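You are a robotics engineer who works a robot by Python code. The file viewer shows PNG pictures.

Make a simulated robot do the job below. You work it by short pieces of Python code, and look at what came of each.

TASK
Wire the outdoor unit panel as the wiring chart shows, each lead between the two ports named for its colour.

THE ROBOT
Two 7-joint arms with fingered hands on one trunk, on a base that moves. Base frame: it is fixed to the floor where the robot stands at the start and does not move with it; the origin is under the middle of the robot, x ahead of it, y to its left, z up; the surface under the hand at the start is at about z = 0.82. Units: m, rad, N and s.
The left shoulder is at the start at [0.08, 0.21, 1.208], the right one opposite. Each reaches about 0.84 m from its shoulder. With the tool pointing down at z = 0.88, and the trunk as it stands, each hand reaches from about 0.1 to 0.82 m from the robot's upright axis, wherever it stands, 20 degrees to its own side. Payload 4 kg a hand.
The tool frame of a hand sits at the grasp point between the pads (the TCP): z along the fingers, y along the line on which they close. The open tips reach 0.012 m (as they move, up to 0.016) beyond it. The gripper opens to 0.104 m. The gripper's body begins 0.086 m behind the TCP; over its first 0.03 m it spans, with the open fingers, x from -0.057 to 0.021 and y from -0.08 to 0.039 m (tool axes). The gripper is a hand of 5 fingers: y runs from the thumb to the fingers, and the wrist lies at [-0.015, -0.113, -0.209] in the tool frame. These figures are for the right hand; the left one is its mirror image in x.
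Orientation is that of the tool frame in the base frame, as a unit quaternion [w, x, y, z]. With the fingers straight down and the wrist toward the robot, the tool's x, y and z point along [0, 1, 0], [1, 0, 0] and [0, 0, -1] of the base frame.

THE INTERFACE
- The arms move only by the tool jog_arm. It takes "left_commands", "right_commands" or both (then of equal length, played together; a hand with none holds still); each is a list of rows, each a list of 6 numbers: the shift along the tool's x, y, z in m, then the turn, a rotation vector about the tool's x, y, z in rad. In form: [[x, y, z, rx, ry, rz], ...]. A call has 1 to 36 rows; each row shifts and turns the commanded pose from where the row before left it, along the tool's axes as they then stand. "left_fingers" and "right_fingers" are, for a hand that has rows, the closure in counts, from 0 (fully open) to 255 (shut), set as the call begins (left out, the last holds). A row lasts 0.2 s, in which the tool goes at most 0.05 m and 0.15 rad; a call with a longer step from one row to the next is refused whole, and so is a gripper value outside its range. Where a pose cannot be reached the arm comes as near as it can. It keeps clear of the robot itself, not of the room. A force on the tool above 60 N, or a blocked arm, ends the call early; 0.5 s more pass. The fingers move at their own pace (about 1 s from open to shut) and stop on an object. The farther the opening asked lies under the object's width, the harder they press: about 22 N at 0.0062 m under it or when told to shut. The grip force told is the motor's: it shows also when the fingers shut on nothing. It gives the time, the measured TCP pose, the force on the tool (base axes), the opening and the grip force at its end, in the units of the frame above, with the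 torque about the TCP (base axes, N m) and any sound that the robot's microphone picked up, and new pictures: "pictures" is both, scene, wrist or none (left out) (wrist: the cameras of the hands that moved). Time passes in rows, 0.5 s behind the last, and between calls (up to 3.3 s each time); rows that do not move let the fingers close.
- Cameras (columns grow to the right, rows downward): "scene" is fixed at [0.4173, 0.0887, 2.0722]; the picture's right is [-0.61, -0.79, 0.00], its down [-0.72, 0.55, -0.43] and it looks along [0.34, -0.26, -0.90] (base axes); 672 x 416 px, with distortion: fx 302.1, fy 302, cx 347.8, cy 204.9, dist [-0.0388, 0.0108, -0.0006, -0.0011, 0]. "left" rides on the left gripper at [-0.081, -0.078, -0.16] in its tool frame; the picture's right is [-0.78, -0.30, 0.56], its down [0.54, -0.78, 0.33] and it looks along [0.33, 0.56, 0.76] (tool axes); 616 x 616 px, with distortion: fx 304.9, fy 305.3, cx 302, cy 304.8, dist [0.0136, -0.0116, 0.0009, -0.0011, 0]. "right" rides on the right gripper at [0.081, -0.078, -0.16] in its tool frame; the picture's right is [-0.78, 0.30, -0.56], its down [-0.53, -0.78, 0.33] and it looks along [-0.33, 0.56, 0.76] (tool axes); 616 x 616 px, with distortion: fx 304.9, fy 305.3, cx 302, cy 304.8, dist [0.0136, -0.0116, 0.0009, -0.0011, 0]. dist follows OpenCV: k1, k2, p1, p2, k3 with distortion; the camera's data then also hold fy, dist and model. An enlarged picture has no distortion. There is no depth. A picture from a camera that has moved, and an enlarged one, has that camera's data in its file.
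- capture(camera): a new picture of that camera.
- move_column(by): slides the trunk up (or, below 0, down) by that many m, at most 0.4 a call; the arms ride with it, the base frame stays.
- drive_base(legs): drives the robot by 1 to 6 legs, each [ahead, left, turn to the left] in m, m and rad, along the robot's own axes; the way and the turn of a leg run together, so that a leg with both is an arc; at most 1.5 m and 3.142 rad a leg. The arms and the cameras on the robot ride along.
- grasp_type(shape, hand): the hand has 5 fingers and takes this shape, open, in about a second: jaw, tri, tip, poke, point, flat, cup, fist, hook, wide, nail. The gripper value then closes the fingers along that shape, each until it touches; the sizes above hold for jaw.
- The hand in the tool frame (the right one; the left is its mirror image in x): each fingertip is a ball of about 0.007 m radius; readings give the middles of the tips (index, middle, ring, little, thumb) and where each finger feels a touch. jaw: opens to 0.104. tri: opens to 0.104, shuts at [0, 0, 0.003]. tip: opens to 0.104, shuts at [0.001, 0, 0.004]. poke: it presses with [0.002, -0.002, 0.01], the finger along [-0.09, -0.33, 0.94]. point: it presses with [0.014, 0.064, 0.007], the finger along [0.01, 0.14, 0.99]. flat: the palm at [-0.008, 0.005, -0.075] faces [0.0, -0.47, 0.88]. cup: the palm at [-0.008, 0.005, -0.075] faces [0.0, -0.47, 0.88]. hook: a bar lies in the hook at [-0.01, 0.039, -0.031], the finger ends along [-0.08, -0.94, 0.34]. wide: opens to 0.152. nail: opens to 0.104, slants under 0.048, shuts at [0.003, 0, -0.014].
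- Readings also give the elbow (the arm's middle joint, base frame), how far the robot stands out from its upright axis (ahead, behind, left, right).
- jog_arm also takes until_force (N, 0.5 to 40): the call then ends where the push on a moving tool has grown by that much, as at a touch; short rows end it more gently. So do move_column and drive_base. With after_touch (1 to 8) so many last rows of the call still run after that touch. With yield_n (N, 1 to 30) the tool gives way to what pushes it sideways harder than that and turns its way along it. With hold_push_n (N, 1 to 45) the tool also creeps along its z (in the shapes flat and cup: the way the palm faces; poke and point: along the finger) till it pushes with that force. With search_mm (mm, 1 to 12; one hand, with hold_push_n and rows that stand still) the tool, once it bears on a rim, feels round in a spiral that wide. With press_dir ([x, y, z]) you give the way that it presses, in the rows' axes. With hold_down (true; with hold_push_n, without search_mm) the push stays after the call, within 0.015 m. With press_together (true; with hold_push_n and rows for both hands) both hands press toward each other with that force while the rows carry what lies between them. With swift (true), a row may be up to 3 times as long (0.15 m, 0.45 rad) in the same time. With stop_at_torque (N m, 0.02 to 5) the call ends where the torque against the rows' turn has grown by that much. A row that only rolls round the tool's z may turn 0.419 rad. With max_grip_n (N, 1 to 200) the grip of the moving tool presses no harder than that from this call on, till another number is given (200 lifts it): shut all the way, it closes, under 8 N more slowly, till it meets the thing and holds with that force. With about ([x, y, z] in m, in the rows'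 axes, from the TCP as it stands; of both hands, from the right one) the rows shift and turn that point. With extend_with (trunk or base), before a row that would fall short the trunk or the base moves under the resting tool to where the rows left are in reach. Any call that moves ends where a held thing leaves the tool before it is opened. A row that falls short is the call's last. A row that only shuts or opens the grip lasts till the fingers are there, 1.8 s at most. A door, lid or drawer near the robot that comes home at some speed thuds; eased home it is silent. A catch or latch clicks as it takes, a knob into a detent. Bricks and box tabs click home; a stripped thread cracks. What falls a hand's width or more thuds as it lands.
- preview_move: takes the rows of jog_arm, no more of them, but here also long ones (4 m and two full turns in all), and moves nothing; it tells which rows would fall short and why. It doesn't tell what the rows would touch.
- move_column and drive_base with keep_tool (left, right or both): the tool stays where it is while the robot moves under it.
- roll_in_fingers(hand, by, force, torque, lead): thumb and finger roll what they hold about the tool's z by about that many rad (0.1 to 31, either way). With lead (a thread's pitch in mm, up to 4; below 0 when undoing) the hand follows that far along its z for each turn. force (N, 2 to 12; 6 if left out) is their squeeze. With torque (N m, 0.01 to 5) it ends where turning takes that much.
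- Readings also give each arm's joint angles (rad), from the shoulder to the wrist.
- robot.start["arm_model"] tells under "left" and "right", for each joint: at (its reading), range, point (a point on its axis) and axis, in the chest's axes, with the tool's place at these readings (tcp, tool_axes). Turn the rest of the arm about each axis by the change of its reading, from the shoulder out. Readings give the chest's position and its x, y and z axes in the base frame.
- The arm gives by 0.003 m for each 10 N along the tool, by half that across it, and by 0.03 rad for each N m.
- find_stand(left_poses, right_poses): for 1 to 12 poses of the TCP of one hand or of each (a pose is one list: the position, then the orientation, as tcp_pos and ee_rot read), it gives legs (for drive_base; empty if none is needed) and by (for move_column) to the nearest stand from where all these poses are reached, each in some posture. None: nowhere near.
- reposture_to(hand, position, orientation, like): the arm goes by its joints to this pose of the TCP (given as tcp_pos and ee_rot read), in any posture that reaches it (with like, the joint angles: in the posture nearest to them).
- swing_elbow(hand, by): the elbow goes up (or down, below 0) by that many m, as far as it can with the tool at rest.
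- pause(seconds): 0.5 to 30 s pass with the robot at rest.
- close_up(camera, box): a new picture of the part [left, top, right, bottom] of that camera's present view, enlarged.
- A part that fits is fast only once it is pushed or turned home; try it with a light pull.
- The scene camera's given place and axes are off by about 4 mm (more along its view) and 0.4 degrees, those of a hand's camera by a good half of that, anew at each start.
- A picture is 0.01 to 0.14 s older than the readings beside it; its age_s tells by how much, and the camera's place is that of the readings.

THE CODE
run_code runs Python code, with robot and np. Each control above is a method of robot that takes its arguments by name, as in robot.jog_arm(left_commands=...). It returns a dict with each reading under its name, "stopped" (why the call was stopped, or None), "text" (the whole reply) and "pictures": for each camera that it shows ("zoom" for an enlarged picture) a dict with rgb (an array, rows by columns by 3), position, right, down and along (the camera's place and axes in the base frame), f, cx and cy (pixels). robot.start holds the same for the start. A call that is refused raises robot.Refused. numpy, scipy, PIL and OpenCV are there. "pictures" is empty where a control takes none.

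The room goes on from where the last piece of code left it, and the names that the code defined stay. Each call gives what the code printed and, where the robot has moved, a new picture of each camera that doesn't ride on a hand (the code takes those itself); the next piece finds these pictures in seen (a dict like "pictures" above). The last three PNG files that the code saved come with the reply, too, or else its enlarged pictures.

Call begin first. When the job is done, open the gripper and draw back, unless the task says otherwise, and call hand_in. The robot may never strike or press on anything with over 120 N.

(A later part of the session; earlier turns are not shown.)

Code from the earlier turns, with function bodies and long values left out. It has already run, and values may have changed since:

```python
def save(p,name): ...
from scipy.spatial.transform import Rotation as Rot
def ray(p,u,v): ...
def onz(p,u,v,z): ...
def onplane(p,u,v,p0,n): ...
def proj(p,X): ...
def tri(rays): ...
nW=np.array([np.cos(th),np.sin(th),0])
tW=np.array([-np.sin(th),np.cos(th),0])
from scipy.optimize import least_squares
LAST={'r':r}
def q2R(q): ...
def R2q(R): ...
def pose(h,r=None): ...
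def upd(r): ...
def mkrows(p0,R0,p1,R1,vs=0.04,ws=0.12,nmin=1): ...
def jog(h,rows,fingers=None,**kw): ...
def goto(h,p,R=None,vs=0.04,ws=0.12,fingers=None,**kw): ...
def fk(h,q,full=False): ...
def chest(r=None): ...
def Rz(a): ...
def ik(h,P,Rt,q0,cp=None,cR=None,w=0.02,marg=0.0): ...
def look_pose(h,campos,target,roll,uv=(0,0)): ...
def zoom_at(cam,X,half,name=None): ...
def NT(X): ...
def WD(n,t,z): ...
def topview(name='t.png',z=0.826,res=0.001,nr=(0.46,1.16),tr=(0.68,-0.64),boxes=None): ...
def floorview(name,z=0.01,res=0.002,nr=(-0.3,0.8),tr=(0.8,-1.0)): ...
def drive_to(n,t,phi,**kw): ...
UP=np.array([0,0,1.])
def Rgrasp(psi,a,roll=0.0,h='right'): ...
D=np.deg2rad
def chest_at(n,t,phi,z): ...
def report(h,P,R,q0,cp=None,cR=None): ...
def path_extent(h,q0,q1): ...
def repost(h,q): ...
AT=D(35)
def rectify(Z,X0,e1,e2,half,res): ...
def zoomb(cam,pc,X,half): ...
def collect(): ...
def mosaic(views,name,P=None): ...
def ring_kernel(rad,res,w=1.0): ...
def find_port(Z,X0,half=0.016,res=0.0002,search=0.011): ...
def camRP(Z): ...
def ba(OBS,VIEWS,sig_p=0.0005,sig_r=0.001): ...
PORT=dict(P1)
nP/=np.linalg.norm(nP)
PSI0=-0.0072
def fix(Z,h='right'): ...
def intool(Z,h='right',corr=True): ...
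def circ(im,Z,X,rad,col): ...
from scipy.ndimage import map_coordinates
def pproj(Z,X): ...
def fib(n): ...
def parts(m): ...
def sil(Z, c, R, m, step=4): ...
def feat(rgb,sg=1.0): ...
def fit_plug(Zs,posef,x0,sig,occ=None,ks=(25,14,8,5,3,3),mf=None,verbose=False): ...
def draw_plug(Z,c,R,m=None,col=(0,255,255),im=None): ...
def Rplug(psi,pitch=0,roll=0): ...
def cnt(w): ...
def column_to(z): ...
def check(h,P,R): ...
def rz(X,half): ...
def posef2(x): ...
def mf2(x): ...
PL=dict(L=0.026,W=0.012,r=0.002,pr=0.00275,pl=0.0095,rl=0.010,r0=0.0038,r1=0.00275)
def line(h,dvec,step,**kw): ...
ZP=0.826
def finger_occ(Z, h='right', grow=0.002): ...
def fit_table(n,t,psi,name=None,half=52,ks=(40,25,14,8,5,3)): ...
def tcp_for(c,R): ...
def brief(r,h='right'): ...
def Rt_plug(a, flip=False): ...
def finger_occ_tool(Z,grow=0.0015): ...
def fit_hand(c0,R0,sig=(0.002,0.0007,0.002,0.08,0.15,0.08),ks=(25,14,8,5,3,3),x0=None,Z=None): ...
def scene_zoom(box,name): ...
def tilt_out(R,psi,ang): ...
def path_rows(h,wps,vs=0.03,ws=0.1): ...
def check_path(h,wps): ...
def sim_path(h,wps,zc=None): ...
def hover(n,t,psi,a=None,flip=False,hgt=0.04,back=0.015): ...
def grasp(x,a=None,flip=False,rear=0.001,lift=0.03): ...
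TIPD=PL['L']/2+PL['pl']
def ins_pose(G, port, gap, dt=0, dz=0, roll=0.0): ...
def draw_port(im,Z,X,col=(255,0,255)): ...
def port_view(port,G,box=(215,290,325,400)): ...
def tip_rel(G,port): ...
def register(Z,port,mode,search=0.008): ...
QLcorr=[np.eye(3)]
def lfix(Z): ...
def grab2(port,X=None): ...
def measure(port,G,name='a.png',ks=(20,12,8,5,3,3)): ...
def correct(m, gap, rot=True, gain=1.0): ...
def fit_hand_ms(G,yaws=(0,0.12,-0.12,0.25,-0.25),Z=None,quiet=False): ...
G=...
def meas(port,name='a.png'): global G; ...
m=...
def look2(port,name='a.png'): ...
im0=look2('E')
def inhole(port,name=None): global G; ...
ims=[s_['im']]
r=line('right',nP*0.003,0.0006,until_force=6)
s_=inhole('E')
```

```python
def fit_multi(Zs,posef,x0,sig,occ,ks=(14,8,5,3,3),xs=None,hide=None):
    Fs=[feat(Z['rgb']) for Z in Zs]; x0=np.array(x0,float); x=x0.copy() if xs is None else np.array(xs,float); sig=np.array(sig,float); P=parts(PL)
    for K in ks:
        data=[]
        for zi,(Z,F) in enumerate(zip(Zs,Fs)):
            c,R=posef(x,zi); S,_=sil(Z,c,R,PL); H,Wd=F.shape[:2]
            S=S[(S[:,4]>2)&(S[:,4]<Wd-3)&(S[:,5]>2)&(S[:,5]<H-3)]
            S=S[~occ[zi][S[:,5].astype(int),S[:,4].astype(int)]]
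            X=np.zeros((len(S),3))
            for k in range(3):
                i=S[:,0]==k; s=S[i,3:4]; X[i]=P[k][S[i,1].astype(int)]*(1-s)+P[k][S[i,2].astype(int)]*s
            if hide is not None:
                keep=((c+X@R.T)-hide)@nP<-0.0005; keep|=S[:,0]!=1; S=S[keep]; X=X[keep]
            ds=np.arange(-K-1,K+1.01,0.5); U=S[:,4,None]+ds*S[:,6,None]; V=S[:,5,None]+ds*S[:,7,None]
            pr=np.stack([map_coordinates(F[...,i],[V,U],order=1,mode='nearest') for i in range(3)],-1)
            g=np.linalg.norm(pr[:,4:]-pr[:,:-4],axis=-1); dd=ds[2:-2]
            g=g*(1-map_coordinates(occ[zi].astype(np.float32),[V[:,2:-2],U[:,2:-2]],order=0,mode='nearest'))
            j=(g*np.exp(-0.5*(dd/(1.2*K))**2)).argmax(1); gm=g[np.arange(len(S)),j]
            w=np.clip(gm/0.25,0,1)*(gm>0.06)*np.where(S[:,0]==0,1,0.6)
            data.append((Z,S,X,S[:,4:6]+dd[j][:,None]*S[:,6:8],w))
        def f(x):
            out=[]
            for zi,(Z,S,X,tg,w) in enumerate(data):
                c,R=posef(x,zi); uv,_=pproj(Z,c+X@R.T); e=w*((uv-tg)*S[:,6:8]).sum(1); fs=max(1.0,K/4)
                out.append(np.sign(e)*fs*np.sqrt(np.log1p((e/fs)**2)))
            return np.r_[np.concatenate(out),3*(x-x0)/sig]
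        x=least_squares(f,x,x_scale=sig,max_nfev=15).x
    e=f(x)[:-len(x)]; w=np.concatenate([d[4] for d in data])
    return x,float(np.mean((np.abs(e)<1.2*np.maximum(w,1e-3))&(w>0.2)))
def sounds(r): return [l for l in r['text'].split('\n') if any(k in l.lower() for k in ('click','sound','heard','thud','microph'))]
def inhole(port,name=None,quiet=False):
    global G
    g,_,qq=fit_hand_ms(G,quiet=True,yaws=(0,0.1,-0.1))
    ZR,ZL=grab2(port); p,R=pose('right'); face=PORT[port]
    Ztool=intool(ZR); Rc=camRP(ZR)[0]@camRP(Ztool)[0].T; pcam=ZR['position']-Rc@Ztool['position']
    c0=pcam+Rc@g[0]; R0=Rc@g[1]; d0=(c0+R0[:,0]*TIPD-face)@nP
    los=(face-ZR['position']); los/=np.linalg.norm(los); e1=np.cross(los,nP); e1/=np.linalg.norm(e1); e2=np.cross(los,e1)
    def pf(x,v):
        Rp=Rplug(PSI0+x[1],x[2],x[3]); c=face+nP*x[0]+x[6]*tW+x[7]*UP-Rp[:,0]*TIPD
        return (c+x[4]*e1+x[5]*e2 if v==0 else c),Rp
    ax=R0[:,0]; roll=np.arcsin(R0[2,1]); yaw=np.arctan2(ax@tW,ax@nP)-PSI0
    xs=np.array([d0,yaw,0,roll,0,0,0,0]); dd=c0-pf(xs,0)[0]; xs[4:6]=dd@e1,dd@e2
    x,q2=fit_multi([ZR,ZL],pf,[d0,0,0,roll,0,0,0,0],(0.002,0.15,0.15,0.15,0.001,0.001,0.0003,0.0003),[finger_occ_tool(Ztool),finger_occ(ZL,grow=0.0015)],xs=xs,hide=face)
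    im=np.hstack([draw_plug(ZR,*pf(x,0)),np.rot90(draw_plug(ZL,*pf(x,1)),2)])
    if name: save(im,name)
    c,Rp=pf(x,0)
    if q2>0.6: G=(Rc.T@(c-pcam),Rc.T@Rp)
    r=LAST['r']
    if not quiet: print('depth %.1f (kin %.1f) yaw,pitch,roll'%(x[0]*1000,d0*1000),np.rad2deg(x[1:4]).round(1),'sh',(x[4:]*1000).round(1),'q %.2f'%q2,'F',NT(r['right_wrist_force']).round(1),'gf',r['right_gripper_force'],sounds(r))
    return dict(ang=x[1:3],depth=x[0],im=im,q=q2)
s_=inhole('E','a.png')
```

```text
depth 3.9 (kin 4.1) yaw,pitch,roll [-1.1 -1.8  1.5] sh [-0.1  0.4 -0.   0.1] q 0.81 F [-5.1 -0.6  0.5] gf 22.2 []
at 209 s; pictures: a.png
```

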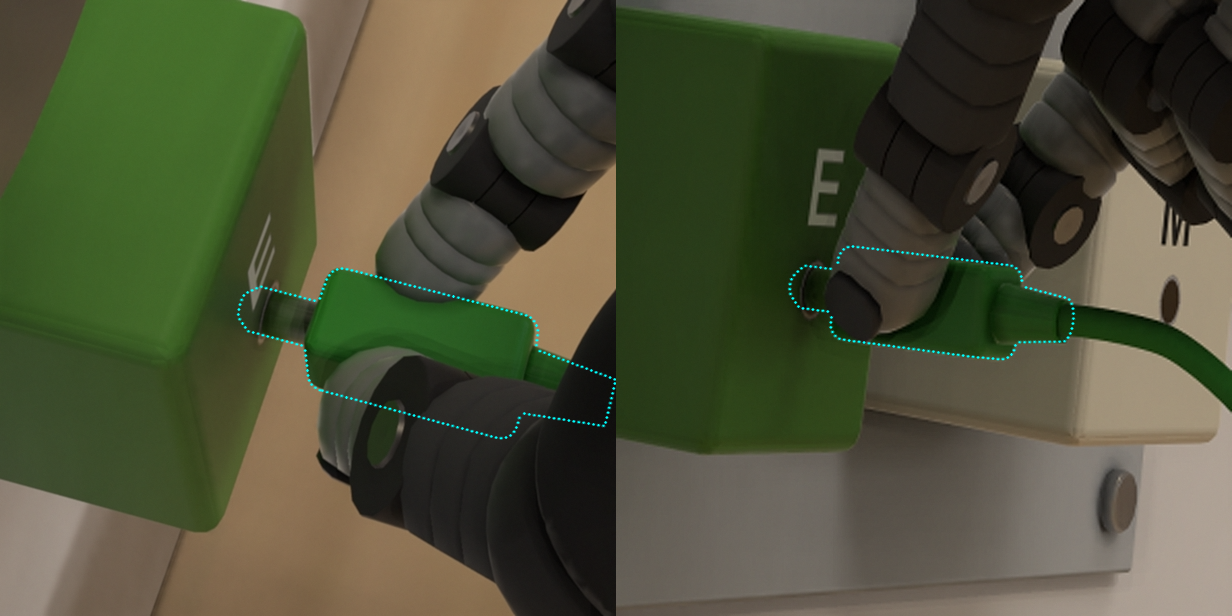

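```python
ims=[]
for i in range(3):
    r=line('right',nP*0.003,0.0006,until_force=7); s_=inhole('E'); ims.append(s_['im'])
    F=-np.array(r['right_wrist_force'])@nP
    if F>16 or np.abs(s_['ang']).max()>0.1: break
save(np.vstack(ims[-2:]),'a.png'); print(r['text'])
```

```text
depth 5.0 (kin 5.0) yaw,pitch,roll [-0.5 -4.   0.8] sh [ 0.4  0.4 -0.1  0.2] q 0.78 F [-7.8 -1.1  0.4] gf 21.4 []
depth 5.9 (kin 5.1) yaw,pitch,roll [ 3.2 -3.1 -1.3] sh [-0.4  1.2  0.1  0.2] q 0.76 F [-10.9  -1.2   0.8] gf 22.3 []
depth 7.0 (kin 5.3) yaw,pitch,roll [ 3.9 -2.4 -4.3] sh [-0.4  1.9  0.1 -0.2] q 0.69 F [-14.1  -0.5   1.2] gf 21.3 []
clock: 212.6
left_tcp_pos: [0.862, -0.0326, 1.1124]
left_ee_rot: [0.055, 0.39, -0.256, 0.883]
left_wrist_force: [0.4, 0.1, 0.5]
left_torque: [0.03, 0.02, -0.01]
left_gripper_width: 0.0958
left_gripper_force: 0.1
left_shape: fist
left_fingertips: [[-0.0056, -0.0048, -0.0579], [0.0107, -0.0069, -0.0574], [0.0252, -0.0101, -0.0617], [0.0372, -0.0108, -0.0676], [-0.02, 0.0182, -0.0188]]
left_joint angles: [-0.136, 1.035, -0.925, 0.604, -0.485, 1.031, -1.03]
left_elbow: [0.4569, 0.2514, 1.0762]
right_tcp_pos: [0.9027, -0.6178, 0.967]
right_ee_rot: [0.062, 0.933, -0.221, 0.276]
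right_wrist_force: [-13.2, 5.1, 1.2]
right_torque: [0.0, 0.05, -0.01]
right_gripper_width: 0.0077
right_gripper_force: 21.3
right_shape: tip
right_fingertips: [[0.001, 0.0094, 0.0044], [-0.0078, -0.0024, -0.0588], [-0.0242, -0.0041, -0.0661], [-0.0369, -0.0053, -0.0705], [-0.0021, -0.0099, 0.0016]]
right_touch: [[0.0014, 0.007, 0.0029], -, -, -, [-0.0013, -0.0048, 0.0018]]
right_joint angles: [0.904, 0.962, -0.093, 0.827, -0.6, -1.299, 1.806]
right_elbow: [0.5806, -0.3379, 1.0522]
right joints allow a turn about the tool's z of: [0.698, -2.967]
trunk travel left (down, up): [-0.615, 0.225]
robot x, y, heading: [0.2236, -0.0556, 0.386]
stands out: [0.623, 0.27, 0.283, 0.799]
chest position: [0.2241, -0.0544, 1.2399]
chest axes: [[0.9262, 0.377, -0.001], [-0.377, 0.9262, -0.0002], [0.0008, 0.0005, 1.0]]
at 213 s; pictures: scene, a.png
```

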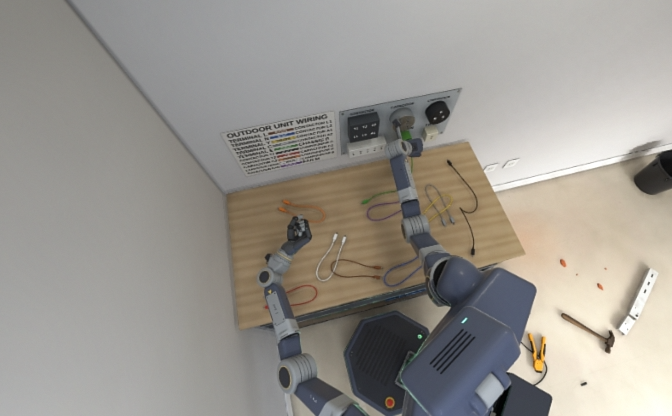

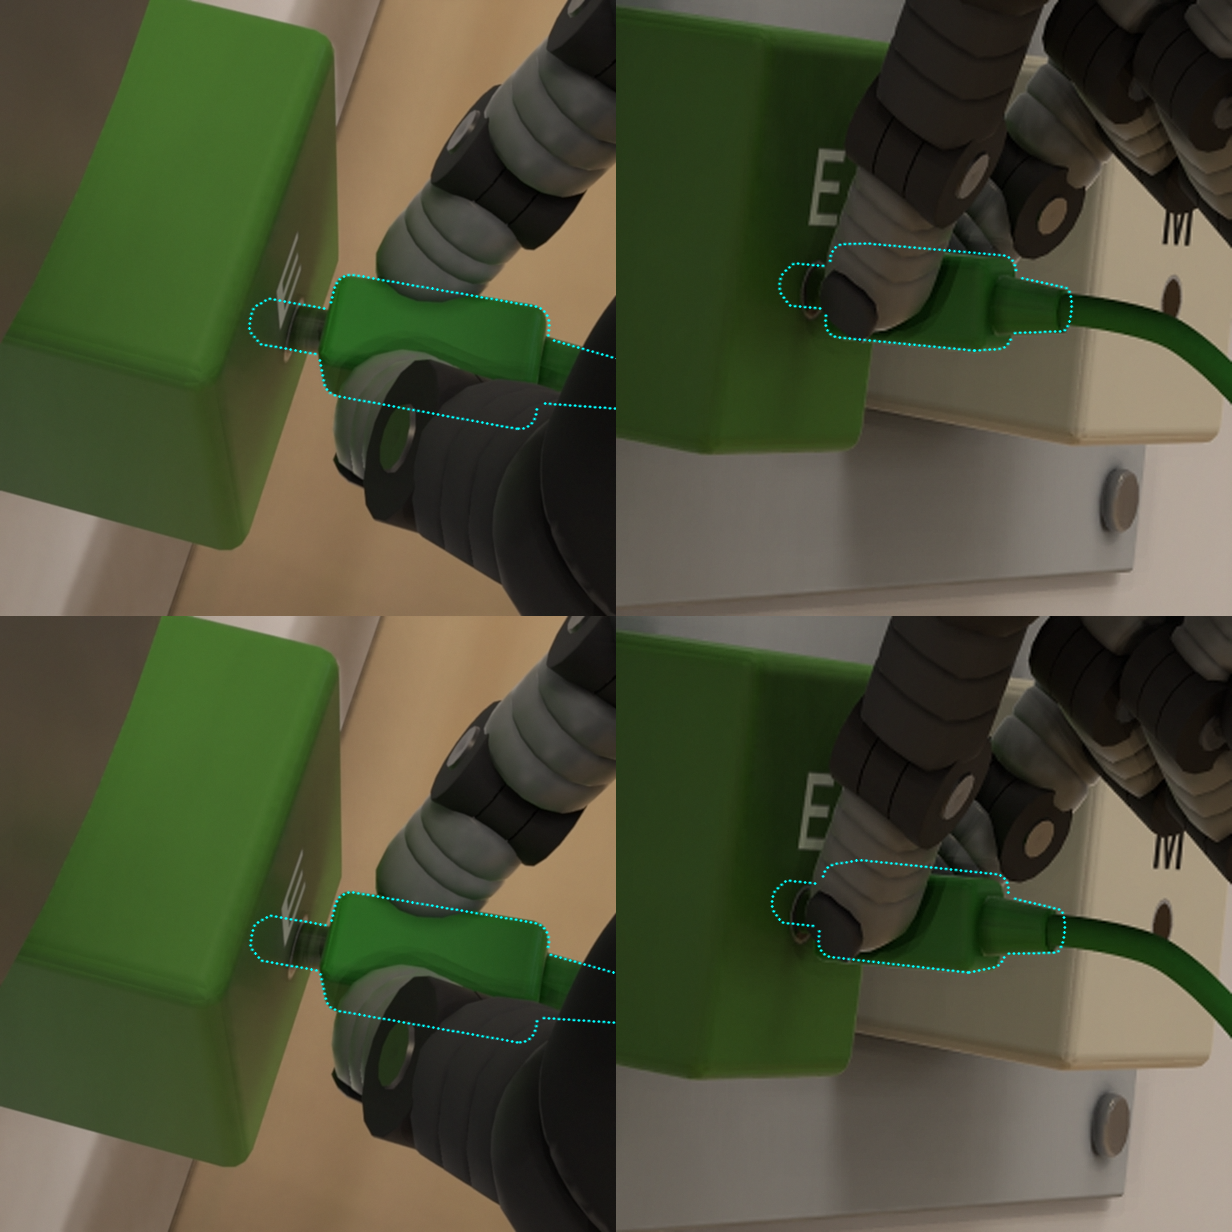

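```python
ims=[]
r=line('right',tW*0.001-UP*0.0008,0.0007); s_=inhole('E'); ims.append(s_['im'])
for i in range(3):
    r=line('right',nP*0.0025,0.0006,until_force=7); s_=inhole('E'); ims.append(s_['im'])
    F=-np.array(r['right_wrist_force'])@nP
    if F>20 or np.abs(s_['ang']).max()>0.12: break
save(np.vstack([ims[0],ims[-1]]),'a.png'); brief(r)
```

```text
depth 9.0 (kin 2.1) yaw,pitch,roll [  0.8   0.4 -16.5] sh [ 0.5 -0.4  0.  -0.1] q 0.62 F [-9.7 -1.   1.1] gf 22.3 ['heard: snap']
depth 11.1 (kin 9.8) yaw,pitch,roll [ 0.6 -0.5 -6.2] sh [-0.4  1.4  0.1 -0.1] q 0.66 F [-14.2  -0.9   1.6] gf 22.2 []
depth 11.0 (kin 8.8) yaw,pitch,roll [ 0.1  0.9 -5.9] sh [ 0.3  1.6  0.1 -0.2] q 0.62 F [-14.8  -0.2   1.6] gf 22.2 []
depth 11.1 (kin 10.1) yaw,pitch,roll [ 0.5  0.7 -1.6] sh [ 0.3  0.7  0.  -0. ] q 0.74 F [-17.9   1.5   2.5] gf 21.8 []
tcp [ 1.0809 -0.2101  0.9652] F [-17.9   1.5   2.5] w 0.008 gf 21.8 tips [0.001, 0.0094, 0.0044] [-0.0038, -0.0099, 0.0019] touch [[0.0012, 0.0069, 0.0038], None, None, None, [-0.0027, -0.0045, 0.0023]] []
at 217 s; pictures: scene, a.png
```

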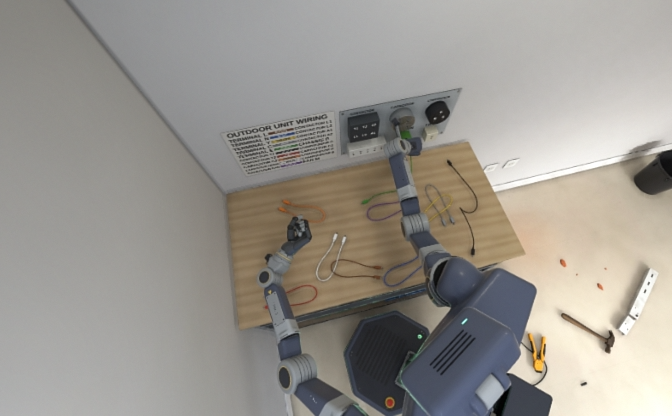

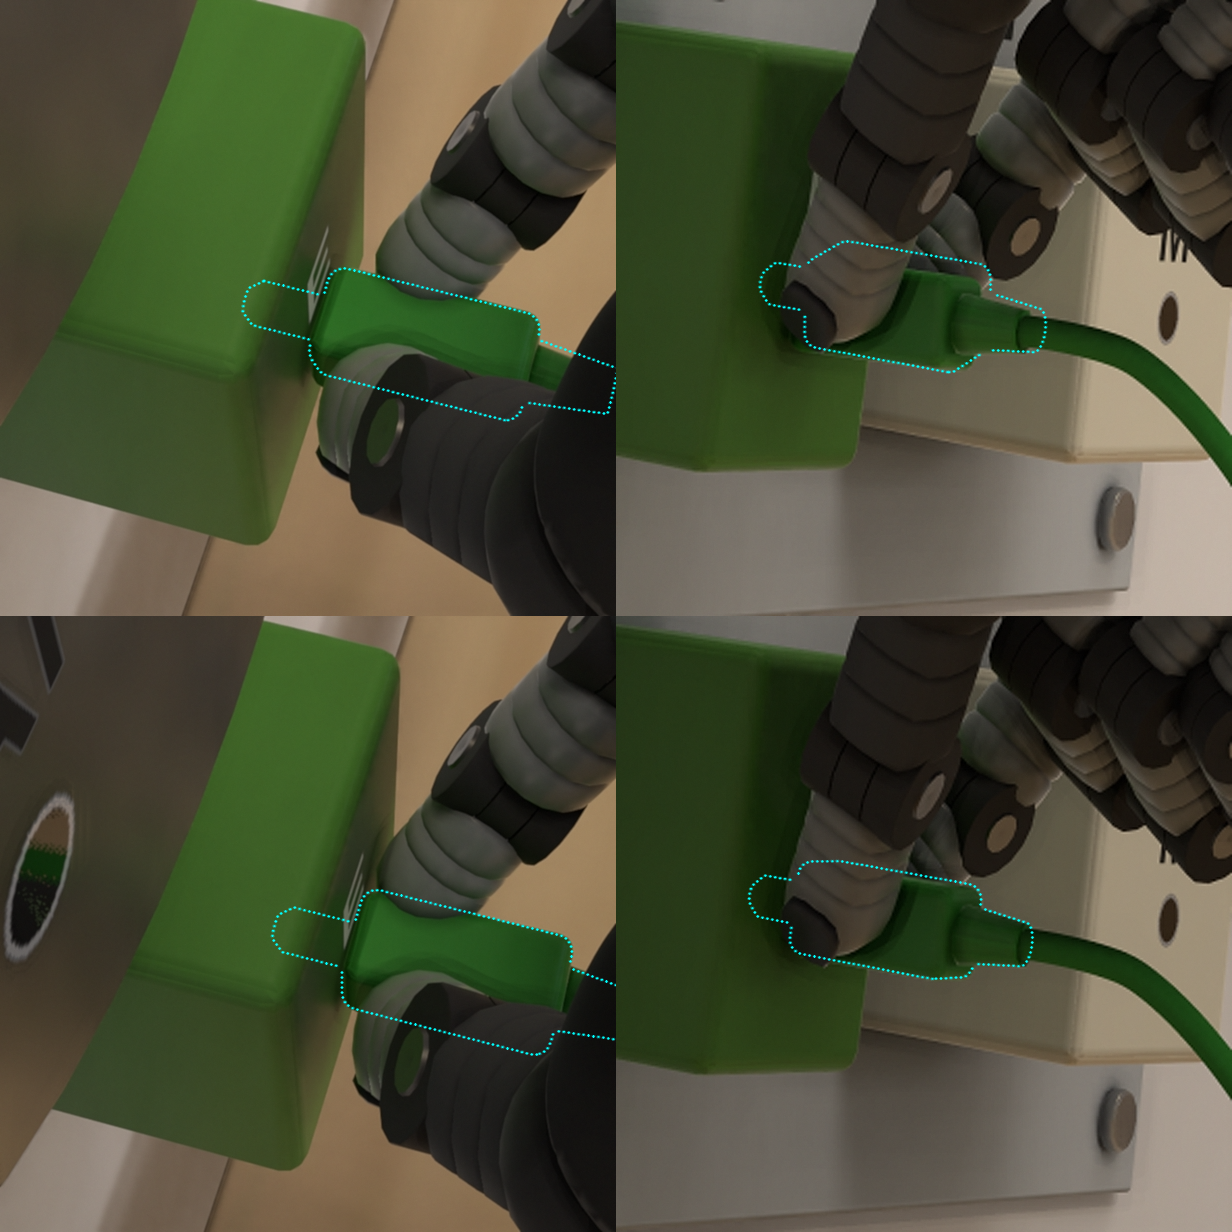

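```python
def Fn():
    r=upd(robot.pause(seconds=0.6)); return NT(r['right_wrist_force'])
def ease_pull(target=2.5):
    for i in range(14):
        F=Fn()
        if F[0]>target-0.7: break
        step=np.clip((target-F[0])*0.0004,0.0005,0.004)
        r=line('right',-nP*step+0.0002*(F[1]*tW+F[2]*UP),0.001)
        if sounds(r): print(sounds(r))
    print('pull F',F.round(1),'steps',i,'tcp',NT(pose('right')[0]))
    return F
F=ease_pull(3.0); s_=inhole('E'); im0=s_['im']
r=line('right',nP*0.0015,0.001); print(Fn())
r=jog('right',[[0]*6]*4,fingers=cnt(0.021)); brief(r)
p,R=pose('right')
r=line('right',-nP*0.012+UP*0.025,0.006); r=line('right',-nP*0.03+UP*0.03,0.015); brief(r)
im1=look2('E',None); save(np.vstack([im0,im1]),'a.png')
```

```text
pull F [ 2.9 -1.2  0.4] steps 4 tcp [ 1.0781 -0.2102  0.9652]
depth 7.3 (kin 3.1) yaw,pitch,roll [-0.3 -0.8 16.5] sh [ 0.  -1.  -0.   0.1] q 0.45 F [ 2.9 -1.2  0.4] gf 21.6 []
[ 1.4183 -1.7856  0.8   ]
tcp [ 1.0783 -0.2103  0.9651] F [-0.2 -0.2  0.4] w 0.0204 gf 0.1 tips [0.0, 0.0173, 0.004] [0.0004, -0.0184, 0.0026] touch None []
tcp [ 1.0356 -0.2103  1.0195] F [ 0.6 -0.1  0.2] w 0.0204 gf 0.1 tips [0.0, 0.0173, 0.004] [0.0004, -0.0184, 0.0026] touch None []
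at 230 s; pictures: scene, a.png
```

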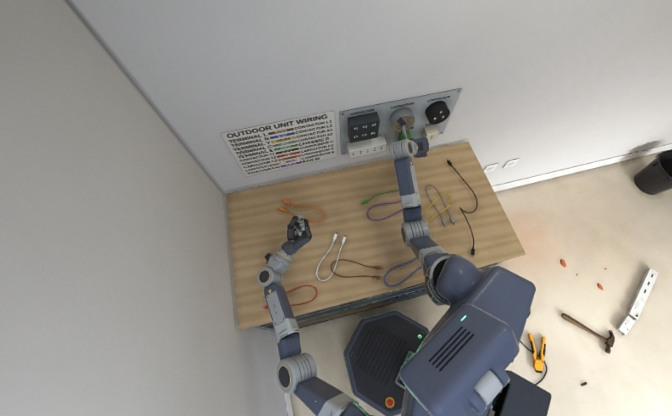

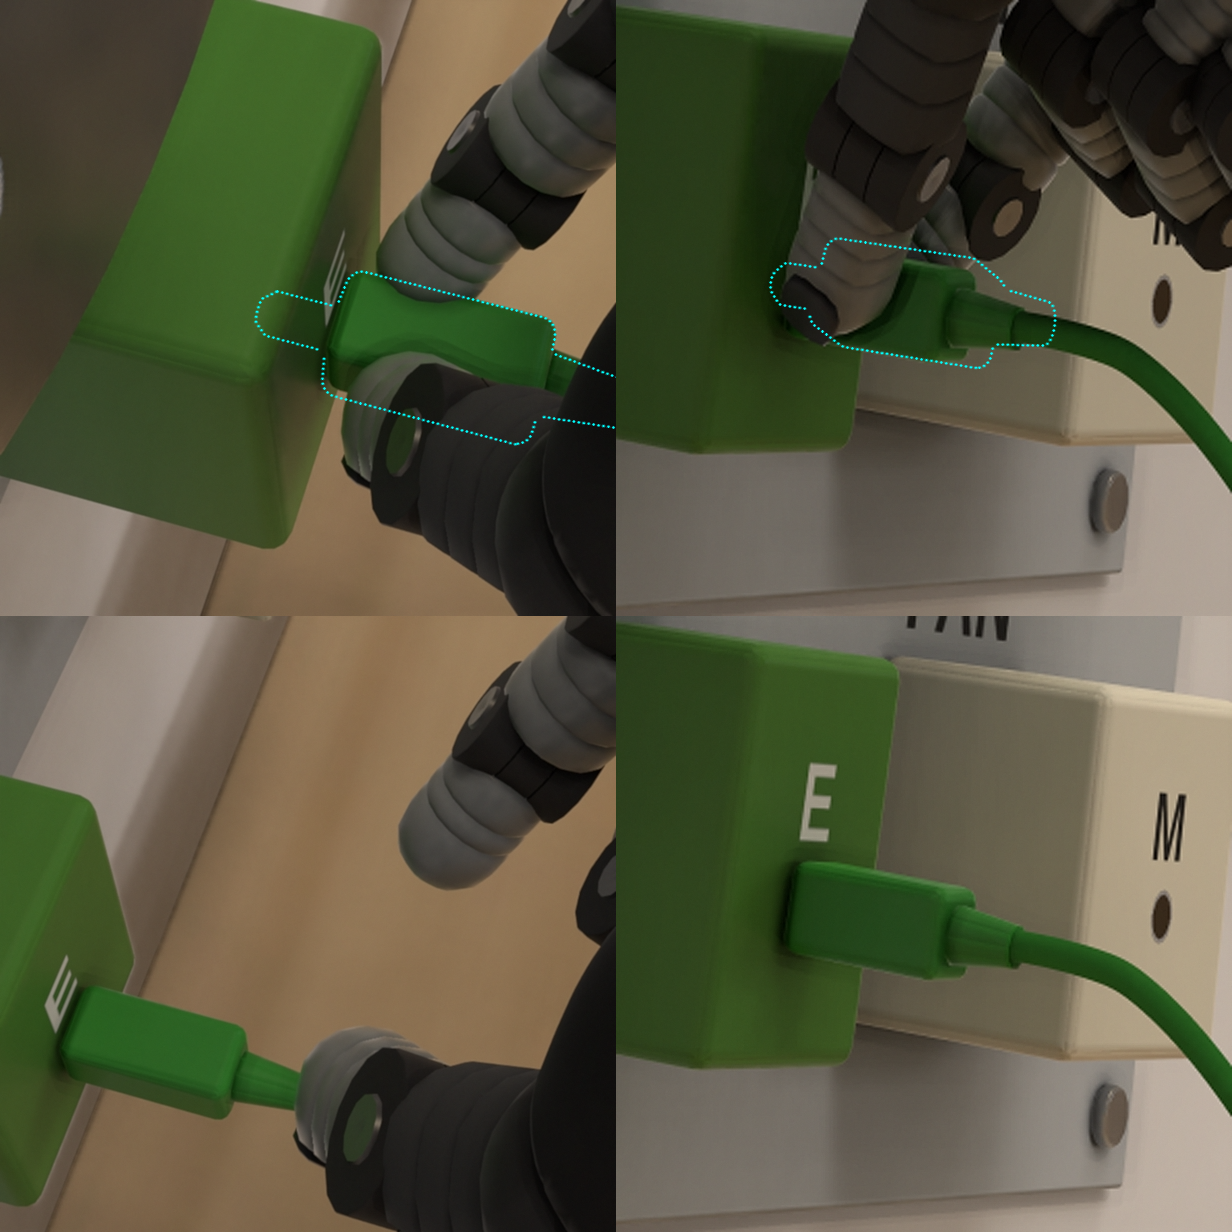

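```python
r=goto('right',WD(0.97,-0.2,1.08),Rgrasp(D(20),AT))
r=goto('right',WD(0.92,-0.08,1.0),Rgrasp(D(100),AT)); print(r['right_joint angles'])
T=topview('t.png',nr=(0.62,1.16),tr=(0.36,-0.6))
save(robot.capture(camera='right')['pictures']['right'],'c.png')
```

```text
[1.216, 0.717, -0.003, 1.37, 0.813, -1.679, -0.12]
at 234 s; pictures: scene, t.png, c.png
```

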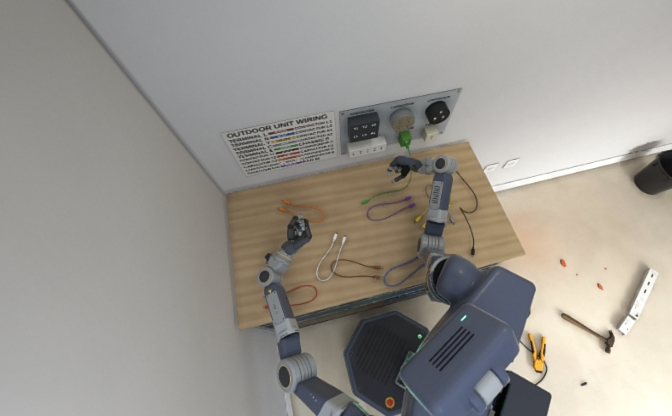

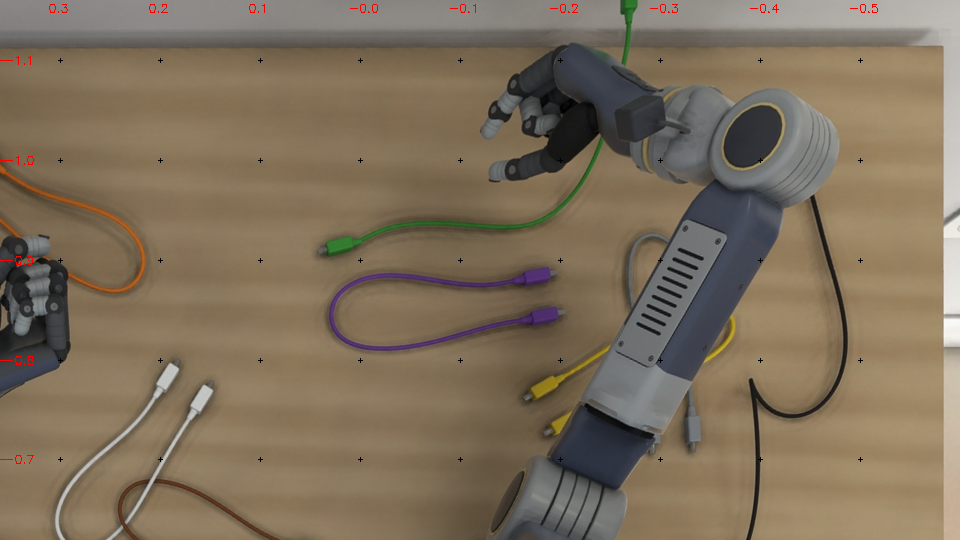

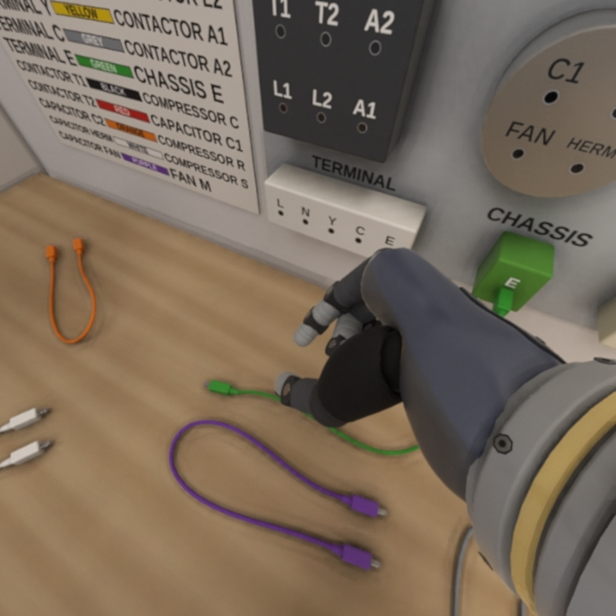

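```python
def table_pose(x):
    Rp=Rplug(x[2],x[3],x[4]); h=np.abs(Rp[2])@np.array([0.013,0.006,0.006])
    return WD(x[0],x[1],0.820+h),Rp
def fit_table5(n,t,psi,name='a.png',half=56):
    Z=rz(WD(n,t,ZP),half); occ=finger_occ(Z); best=None
    for dn,dt,dp in [(0,0,0),(0.004,0,0),(-0.004,0,0),(0,0.005,0),(0,-0.005,0),(0,0,0.25),(0,0,-0.25),(0.008,0.004,0),(-0.008,0.004,0),(0.004,-0.009,0),(-0.004,0.009,0)]:
        x3,q3=fit_plug([Z],lambda x:(WD(x[0],x[1],ZP),Rplug(x[2])),[n+dn,t+dt,psi+dp],[0.01,0.01,0.3],occ=[occ],ks=(35,20,12,6,3))
        if best is None or q3>best[1]: best=(x3,q3)
        if q3>0.75: break
    x3,q3=best
    x,qq=fit_multi([Z],lambda x,v:table_pose(x),[*x3,0,0],[0.005,0.005,0.2,0.05,0.1],[occ],ks=(12,8,5,3,3))
    im=draw_plug(Z,*table_pose(x))
    if name: save(im,name)
    print('flat fit',x3[:2],round(np.rad2deg(x3[2]),1),'q %.2f'%q3,'| free',x[:2],np.rad2deg(x[2:]).round(1),'q %.2f'%qq)
    return (x3 if q3>0.75 or q3>qq-0.08 else x),im
r=hover(0.915,0.024,D(105),hgt=0.05,back=0.045); print(r['right_joint angles'])
upd(robot.pause(seconds=0.5))
x,im=fit_table5(0.915,0.024,D(105))
```

```text
[1.103, 0.559, -0.03, 1.176, 0.815, -1.405, -0.333]
flat fit [0.9183 0.0235] 103.3 q 0.95 | free [0.9182 0.0233] [103.   -1.1  -1.5] q 0.95
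at 236 s; pictures: scene, a.png
```

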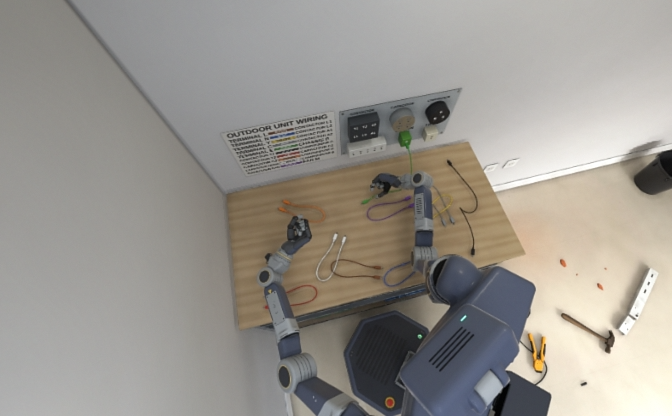

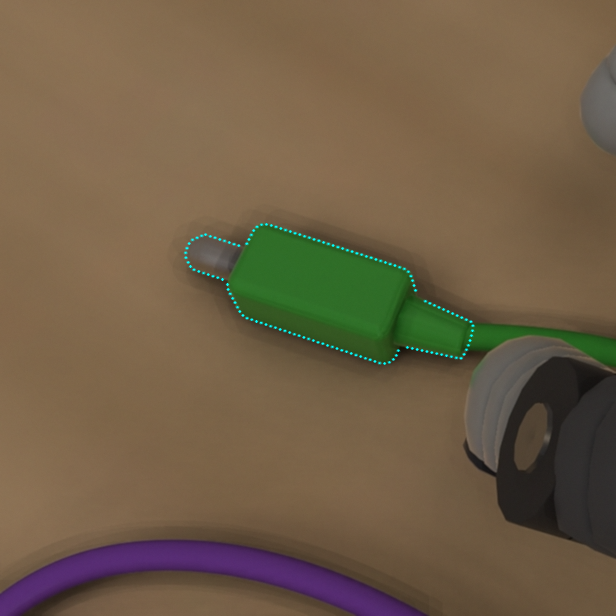

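```python
def grasp(x,a=None,flip=False,rear=0.003,lift=0.03):
    a=AT if a is None else a
    psi=x[2]; Rg=Rgrasp(psi+(np.pi if flip else 0),a); d=np.cos(psi)*nW+np.sin(psi)*tW
    c=WD(x[0],x[1],0)-d*rear
    goto('right',tcp_for(c+[0,0,0.856],Rg),Rg,vs=0.012)
    r=goto('right',tcp_for(c+[0,0,0.834],Rg),Rg,vs=0.006)
    r=line('right',[0,0,-0.011],0.001,until_force=2.5); brief(r)
    Z1=rz(pose('right')[0],52)
    pf=lambda y:(WD(y[0],y[1],ZP),Rplug(y[2]))
    y,qq=fit_plug([Z1],pf,x[:3],[0.003,0.003,0.1],occ=[finger_occ(Z1)],ks=(20,12,8,5,3))
    p,R=pose('right'); cn=R.T@(pf(y)[0]-p)
    print('plug in tool before closing',(cn*1000).round(1),'dpsi',np.rad2deg(y[2]-psi).round(1),'q',round(qq,2))
    im1=draw_plug(Z1,*pf(y))
    if pose('right')[0][2]>0.8355: print('stopped high'); save(im1,'a.png'); return None
    r=jog('right',[[0]*6]*6,fingers=255)
    r=line('right',[0,0,lift],0.008); r=upd(robot.pause(seconds=0.6)); brief(r)
    cn[1]=0.001; cn[2]+=0.001; Rn=Rt_plug(a,flip)
    g,im2,qq=fit_hand_ms((cn,Rn))
    save(np.hstack([im1,im2]),'a.png')
    return g
G=grasp(x)
```

```text
STOPPED: stopped in row 7 (right hand): the force on the tool changed by as much as was asked; the commanded pose now lies on the row's line, as far along as the tool got
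tcp [0.9203 0.0194 0.8322] F [ 0.4 -0.   1.1] w 0.0258 gf 0.0 tips [0.0003, 0.0199, 0.0038] [0.0001, -0.0215, 0.0035] touch [None, None, None, None, [-0.0046, -0.023, 0.0111]] []
plug in tool before closing [ 1.1 -0.   8.4] dpsi 0.1 q 0.92
tcp [0.9202 0.0183 0.8627] F [-1.2  0.6 -0.1] w 0.0071 gf 10.2 tips [0.0011, 0.0093, 0.0045] [-0.0005, -0.0129, 0.0032] touch [[0.0007, 0.0046, 0.0043], None, None, None, [0.0009, -0.0087, 0.0028]] []
hand: c [ 1.4 -0.3  9.9] roll,pitch(dn),yaw [0.1 0.3 2.6] q 0.96
at 244 s; pictures: scene, a.png
```

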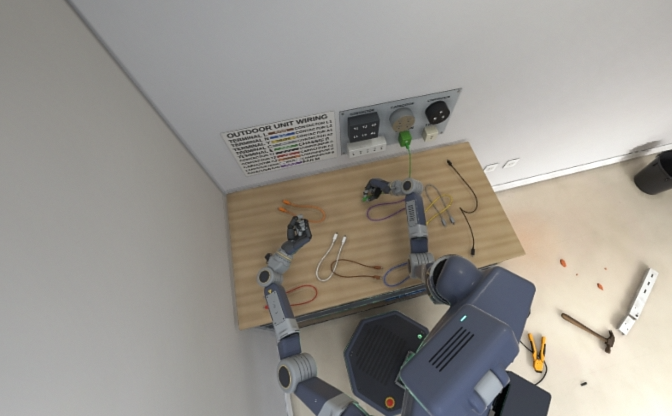

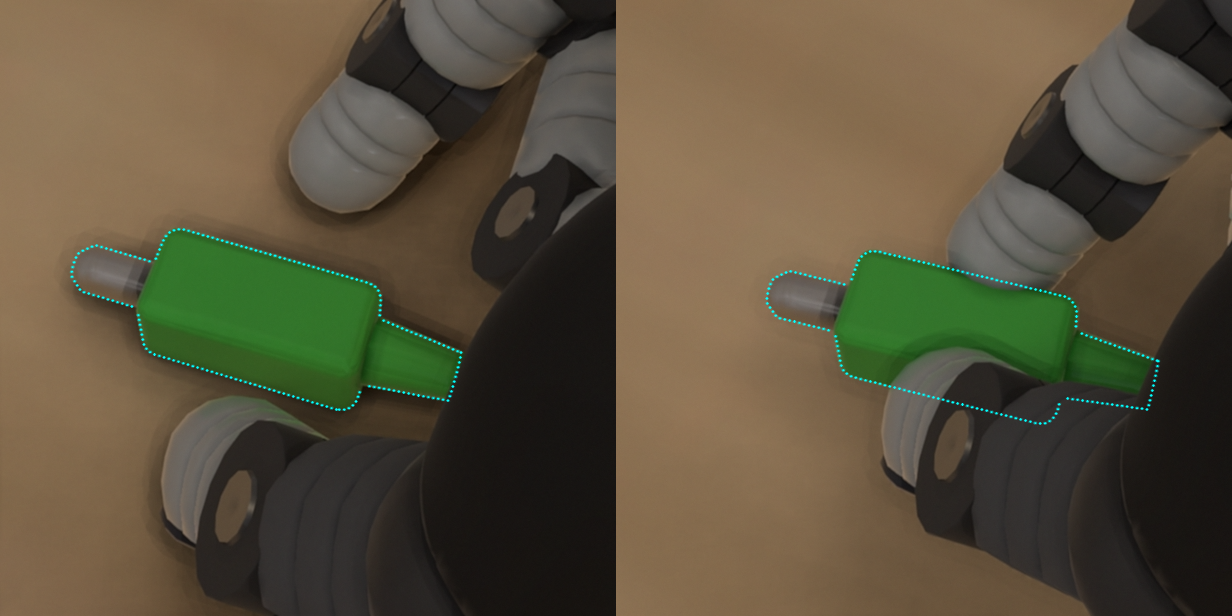

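```python
def left_reg(m):
    QLcorr[0]=camRP(m['ZL'])[0]@camRP(m['ZL0'])[0].T@QLcorr[0]
def measure(port,g,name='a.png'):
    ZR,ZL=grab2(port)
    ZR,sR,eR=register(ZR,port,'shift',0.006); ZL0=ZL; ZL,sL,eL=register(ZL,port,'rot',0.008)
    Ztool=intool(ZR); Rc=camRP(ZR)[0]@camRP(Ztool)[0].T; pcam=ZR['position']-Rc@Ztool['position']
    c0=pcam+Rc@g[0]; R0=Rc@g[1]
    los=(c0-ZR['position']); los/=np.linalg.norm(los)
    pf=lambda x,v:(c0+R0@x[:3],R0@Rot.from_rotvec(x[3:6]).as_matrix())
    occ=[finger_occ_tool(Ztool),finger_occ(ZL,grow=0.0015)]
    best=None
    for s in (0,-0.002,0.002):
        xs=np.r_[R0.T@los*s,0,0,0]
        x,qq=fit_multi([ZR,ZL],pf,np.zeros(6),(0.003,0.003,0.003,0.06,0.12,0.12),occ,ks=(16,10,6,4,3),xs=xs)
        if best is None or qq>best[1]: best=(x,qq)
        if qq>0.8: break
    x,qq=best
    c,Rp=pf(x,0); d=c+Rp[:,0]*TIPD-PORT[port]; ax=Rp[:,0]
    tip=np.array([d@nP,d@tW,d[2]]); ang=np.array([np.arctan2(ax@tW,ax@nP)-PSI0,np.arcsin(ax[2])])
    ims=[draw_plug(Z,c,Rp,im=draw_port(Z['rgb'].copy(),Z,PORT[port])) for Z in (ZR,ZL)]
    im=np.hstack([ims[0],np.rot90(ims[1],2)])
    if name: save(im,name)
    Gn=(Rc.T@(c-pcam),Rc.T@Rp)
    print(port,'tip n,t,z',(tip*1000).round(1),'yaw,pitch',np.rad2deg(ang).round(1),'q %.2f ringR %.2f/%.1f ringL %.2f/%.1f'%(qq,sR,eR*1000,sL,eL*1000),'c_tool',(Gn[0]*1000).round(1))
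    return dict(tip=tip,ang=ang,G=Gn,q=qq,c=c,R=Rp,im=im,sR=sR,sL=sL,ZL=ZL,ZL0=ZL0,ZR=ZR,eR=eR,eL=eL)
def meas(port,name='a.png'):
    global G
    g,_,qq=fit_hand_ms(G,quiet=True)
    m=measure(port,g,name)
    m['ok']=m['q']>0.6 and m['sR']>0.3 and m['sL']>0.3 and m['eR']<0.003
    if m['ok']: G=m['G']; left_reg(m)
    return m
def align(port,first=True):
    if first:
        Pi,Ri=ins_pose(G,port,0.018,dz=-0.002)
        if not check('right',Pi+nP*0.03,Ri): return None
        goto('right',Pi,Ri,vs=0.012,ws=0.06); upd(robot.pause(seconds=1.0))
    m=meas(port)
    for gap in (0.007,0.0045,0.0045,0.0045):
        if not m['ok']: print('measure not trusted'); return None
        if m['tip'][0]>-0.006 and np.abs(m['tip'][1:]).max()<0.00045 and np.abs(m['ang']).max()<D(2): return m
        correct(m,gap); upd(robot.pause(seconds=0.7)); m=meas(port)
    return m if m['ok'] and np.abs(m['tip'][1:]).max()<0.0007 else None
wps=[(WD(0.93,-0.02,0.93),Rgrasp(D(75),AT)),(WD(0.97,-0.07,0.965),Rgrasp(D(30),AT)),(WD(1.02,-0.095,0.965),Rgrasp(D(0),AT))]
if check_path('right',wps):
    r=jog('right',path_rows('right',wps,0.015,0.08)); brief(r)
    m=align('tE')
save(np.rot90(robot.capture(camera='left')['pictures']['left']['rgb'],2).copy(),'b.png')
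```

```text
tcp [ 1.0203 -0.0957  0.9627] F [ 0.5 -0.1 -0.7] w 0.0066 gf 9.8 tips [0.0011, 0.0093, 0.0045] [0.0015, -0.0134, 0.0037] touch [[0.001, 0.0043, 0.004], None, None, None, [0.0006, -0.0078, 0.0027]] []
tE tip n,t,z [-18.2   1.5   3. ] yaw,pitch [-1.9  1.6] q 0.88 ringR 0.85/0.7 ringL 0.84/1.6 c_tool [ 2.9 -1.4  7.5]
tE tip n,t,z [-7.4  0.9 -0.4] yaw,pitch [2.  0.5] q 0.77 ringR 0.81/1.5 ringL 0.81/0.1 c_tool [ 2.2 -1.2  8.1]
tE tip n,t,z [-4.6  0.1  0.6] yaw,pitch [-0.3 -0.3] q 0.73 ringR 0.69/0.9 ringL 0.80/0.0 c_tool [ 2.9 -1.8  6.5]
tE tip n,t,z [-4.3 -0.3 -0.5] yaw,pitch [-0.2 -0.5] q 0.72 ringR 0.69/0.4 ringL 0.79/0.1 c_tool [ 2.7 -1.6  6.9]
tE tip n,t,z [-4.6  0.7 -0.2] yaw,pitch [0.4 0.1] q 0.77 ringR 0.72/1.1 ringL 0.78/0.1 c_tool [ 2.4 -1.2  7.7]
at 257 s; pictures: scene, a.png, b.png
```

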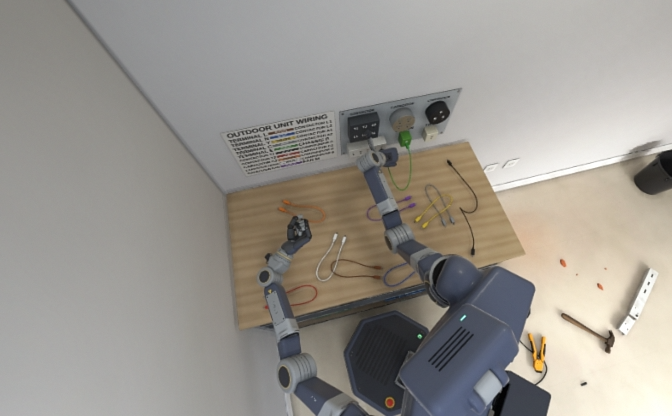

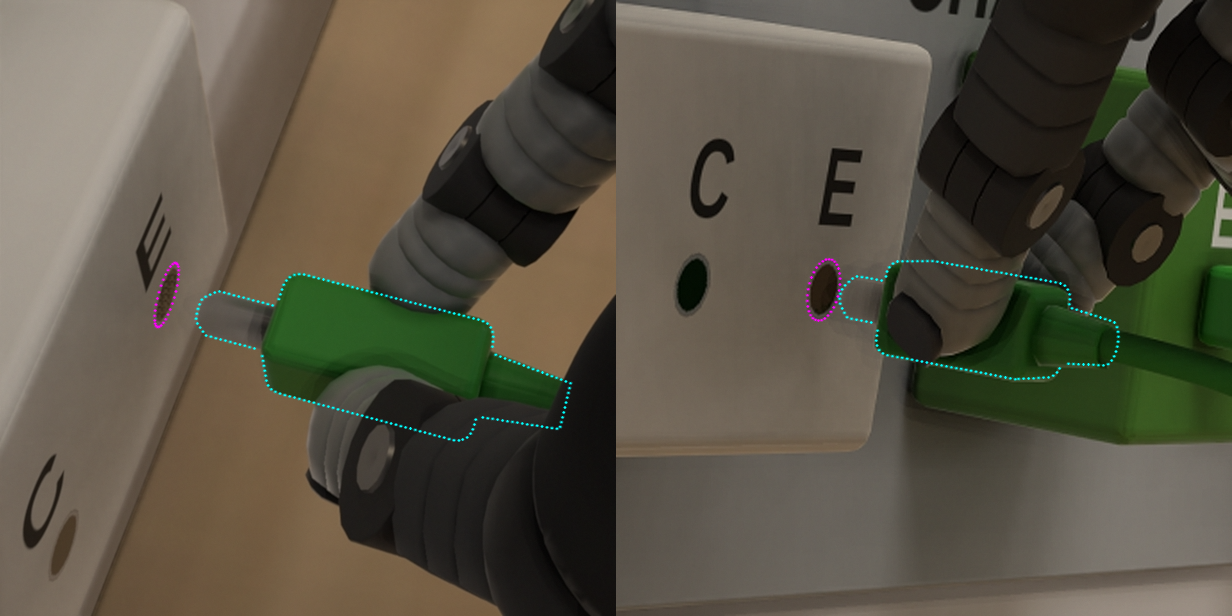

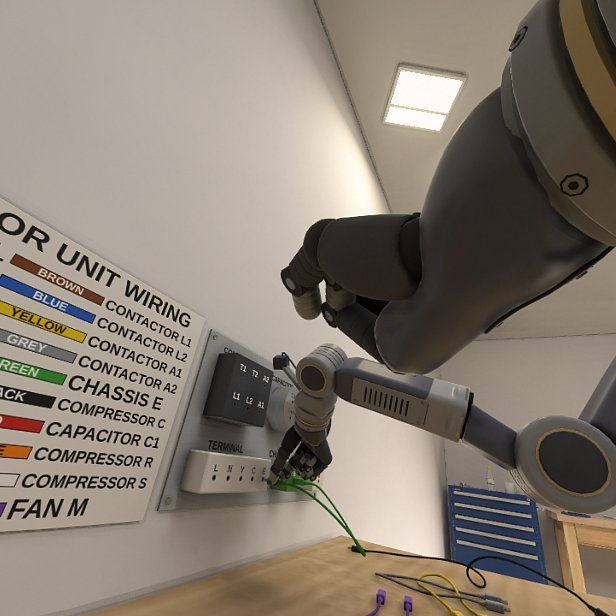

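```python
def inhole(port,name=None,free=False):
    global G
    ZR,ZL=grab2(port); face=PORT[port]
    Ztool=intool(ZR); Rc=camRP(ZR)[0]@camRP(Ztool)[0].T; pcam=ZR['position']-Rc@Ztool['position']
    c0=pcam+Rc@G[0]; R0=Rc@G[1]
    los=(face-ZL['position']); los/=np.linalg.norm(los); e1=np.cross(los,UP); e1/=np.linalg.norm(e1); e2=np.cross(los,e1)
    losR=c0-ZR['position']; losR/=np.linalg.norm(losR); f1=np.cross(losR,nP); f1/=np.linalg.norm(f1); f2=np.cross(losR,f1)
    def pf(x,v):
        Rp=Rplug(PSI0+x[0],x[1],x[2]); c=c0+x[3]*f1+x[4]*f2
        return (c if v==0 else c+x[5]*e1+x[6]*e2),Rp
    ax=R0[:,0]; roll=np.arcsin(R0[2,1]); yaw=np.arctan2(ax@tW,ax@nP)-PSI0; pit=np.arcsin(ax[2])
    occ=[finger_occ_tool(Ztool),finger_occ(ZL,grow=0.0015)]; best=None
    for dy,db in ((0,0),(0.1,0),(-0.1,0),(0,0.002),(0.22,0),(-0.22,0)):
        x0=np.array([yaw,pit,roll,0,0,0,0]); xs=x0.copy(); xs[0]+=dy; xs[3]=-db*nP@f1; xs[4]=-db*nP@f2
        x,q2=fit_multi([ZR,ZL],pf,x0,(0.15,0.1,0.03,0.002,0.002,0.0015,0.0015),occ,xs=xs,hide=face,ks=(18,10,6,4,3))
        if best is None or q2>best[1]: best=(x,q2)
        if q2>0.7: break
    x,q2=best; c,Rp=pf(x,0); d=c+Rp[:,0]*TIPD-face
    im=np.hstack([draw_plug(ZR,*pf(x,0)),np.rot90(draw_plug(ZL,*pf(x,1)),2)])
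    if name: save(im,name)
    if q2>0.6: G=(Rc.T@(c-pcam),Rc.T@Rp)
    r=LAST['r']
    print(' depth %.1f lat %.1f %.1f yaw,pitch,roll'%(d@nP*1000,d@tW*1000,d[2]*1000),np.rad2deg(x[:3]).round(1),'q %.2f'%q2,'F',NT(r['right_wrist_force']).round(1),'gf',r['right_gripper_force'],sounds(r))
    return dict(ang=x[:2],depth=d@nP,im=im,q=q2,lat=np.array([d@tW,d[2]]))
def snapped(r): return any('snap' in s or 'click' in s for s in sounds(r))
def push(port,m=None):
    ims=[]
    if m is not None:
        r=line('right',nP*(-m['tip'][0]+0.003)-0.5*(m['tip'][1]*tW+m['tip'][2]*UP),0.0007,until_force=3)
    for i in range(12):
        s=inhole(port); ims.append(s['im']); F=-np.array(LAST['r']['right_wrist_force'])@nP
        if np.abs(s['ang']).max()>D(11) or s['q']<0.45 or np.abs(s['lat']).max()>0.0035 or F>22:
            print('halt'); save(np.vstack(ims[-2:]),'a.png'); return False
        lat=0.016*(s['ang'][0]*tW+s['ang'][1]*UP)
        step=0.002 if F<4 else 0.003
        if np.abs(s['ang']).max()>D(4.5): step=0.0005
        r=line('right',nP*step+lat,0.0006,until_force=7)
        if snapped(r):
            print(' SNAP',NT(r['right_wrist_force']).round(1)); break
    else:
        save(np.vstack(ims[-2:]),'a.png'); return False
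    # make sure it is fully home
    for j in range(4):
        F=Fn()
        if -F[0]>9: break
        line('right',nP*np.clip((11+F[0])*0.0005,0.001,0.003),0.0006,until_force=8)
    print(' home F',F.round(1))
    im=look2(port,None); save(np.vstack([ims[-1],im]),'a.png')
    return True
ok=push('tE',m); print(ok)
```

```text
depth -5.7 lat 0.7 -0.5 yaw,pitch,roll [ 0.4  0.1 -1.8] q 0.77 F [-1.   0.6  0.3] gf 10.0 []
 depth -1.6 lat -0.1 -0.8 yaw,pitch,roll [-1.9  0.8 -1.1] q 0.79 F [ 0.  -0.3 -0.4] gf 9.5 []
 depth -1.4 lat -0.9 -0.3 yaw,pitch,roll [-0.6  0.1 -0.8] q 0.85 F [-0.3  1.1 -0.1] gf 9.9 []
 depth -0.0 lat -0.9 -1.2 yaw,pitch,roll [ 0.  -0.5 -1.9] q 0.82 F [-1.2  0.  -1. ] gf 9.5 []
 depth 2.4 lat 0.6 -0.9 yaw,pitch,roll [ 0.7 -1.4 -1.1] q 0.89 F [-2.5  0.3  0. ] gf 20.2 []
 depth 2.9 lat 0.8 -0.8 yaw,pitch,roll [ 1.7 -0.8 -0.4] q 0.87 F [-4.3 -0.2  0.3] gf 21.8 []
 depth 3.4 lat -0.1 -0.6 yaw,pitch,roll [ 1.9 -1.2 -0.5] q 0.87 F [-7.2 -0.4  1.4] gf 21.7 []
 depth 5.5 lat 0.2 -0.6 yaw,pitch,roll [ 1.4 -1.7 -0.5] q 0.87 F [-10.7  -1.3   2. ] gf 22.1 []
 SNAP [-9.2 -0.9  0.5]
 home F [-10.8  -0.9   0.9]
True
at 270 s; pictures: scene, a.png
```

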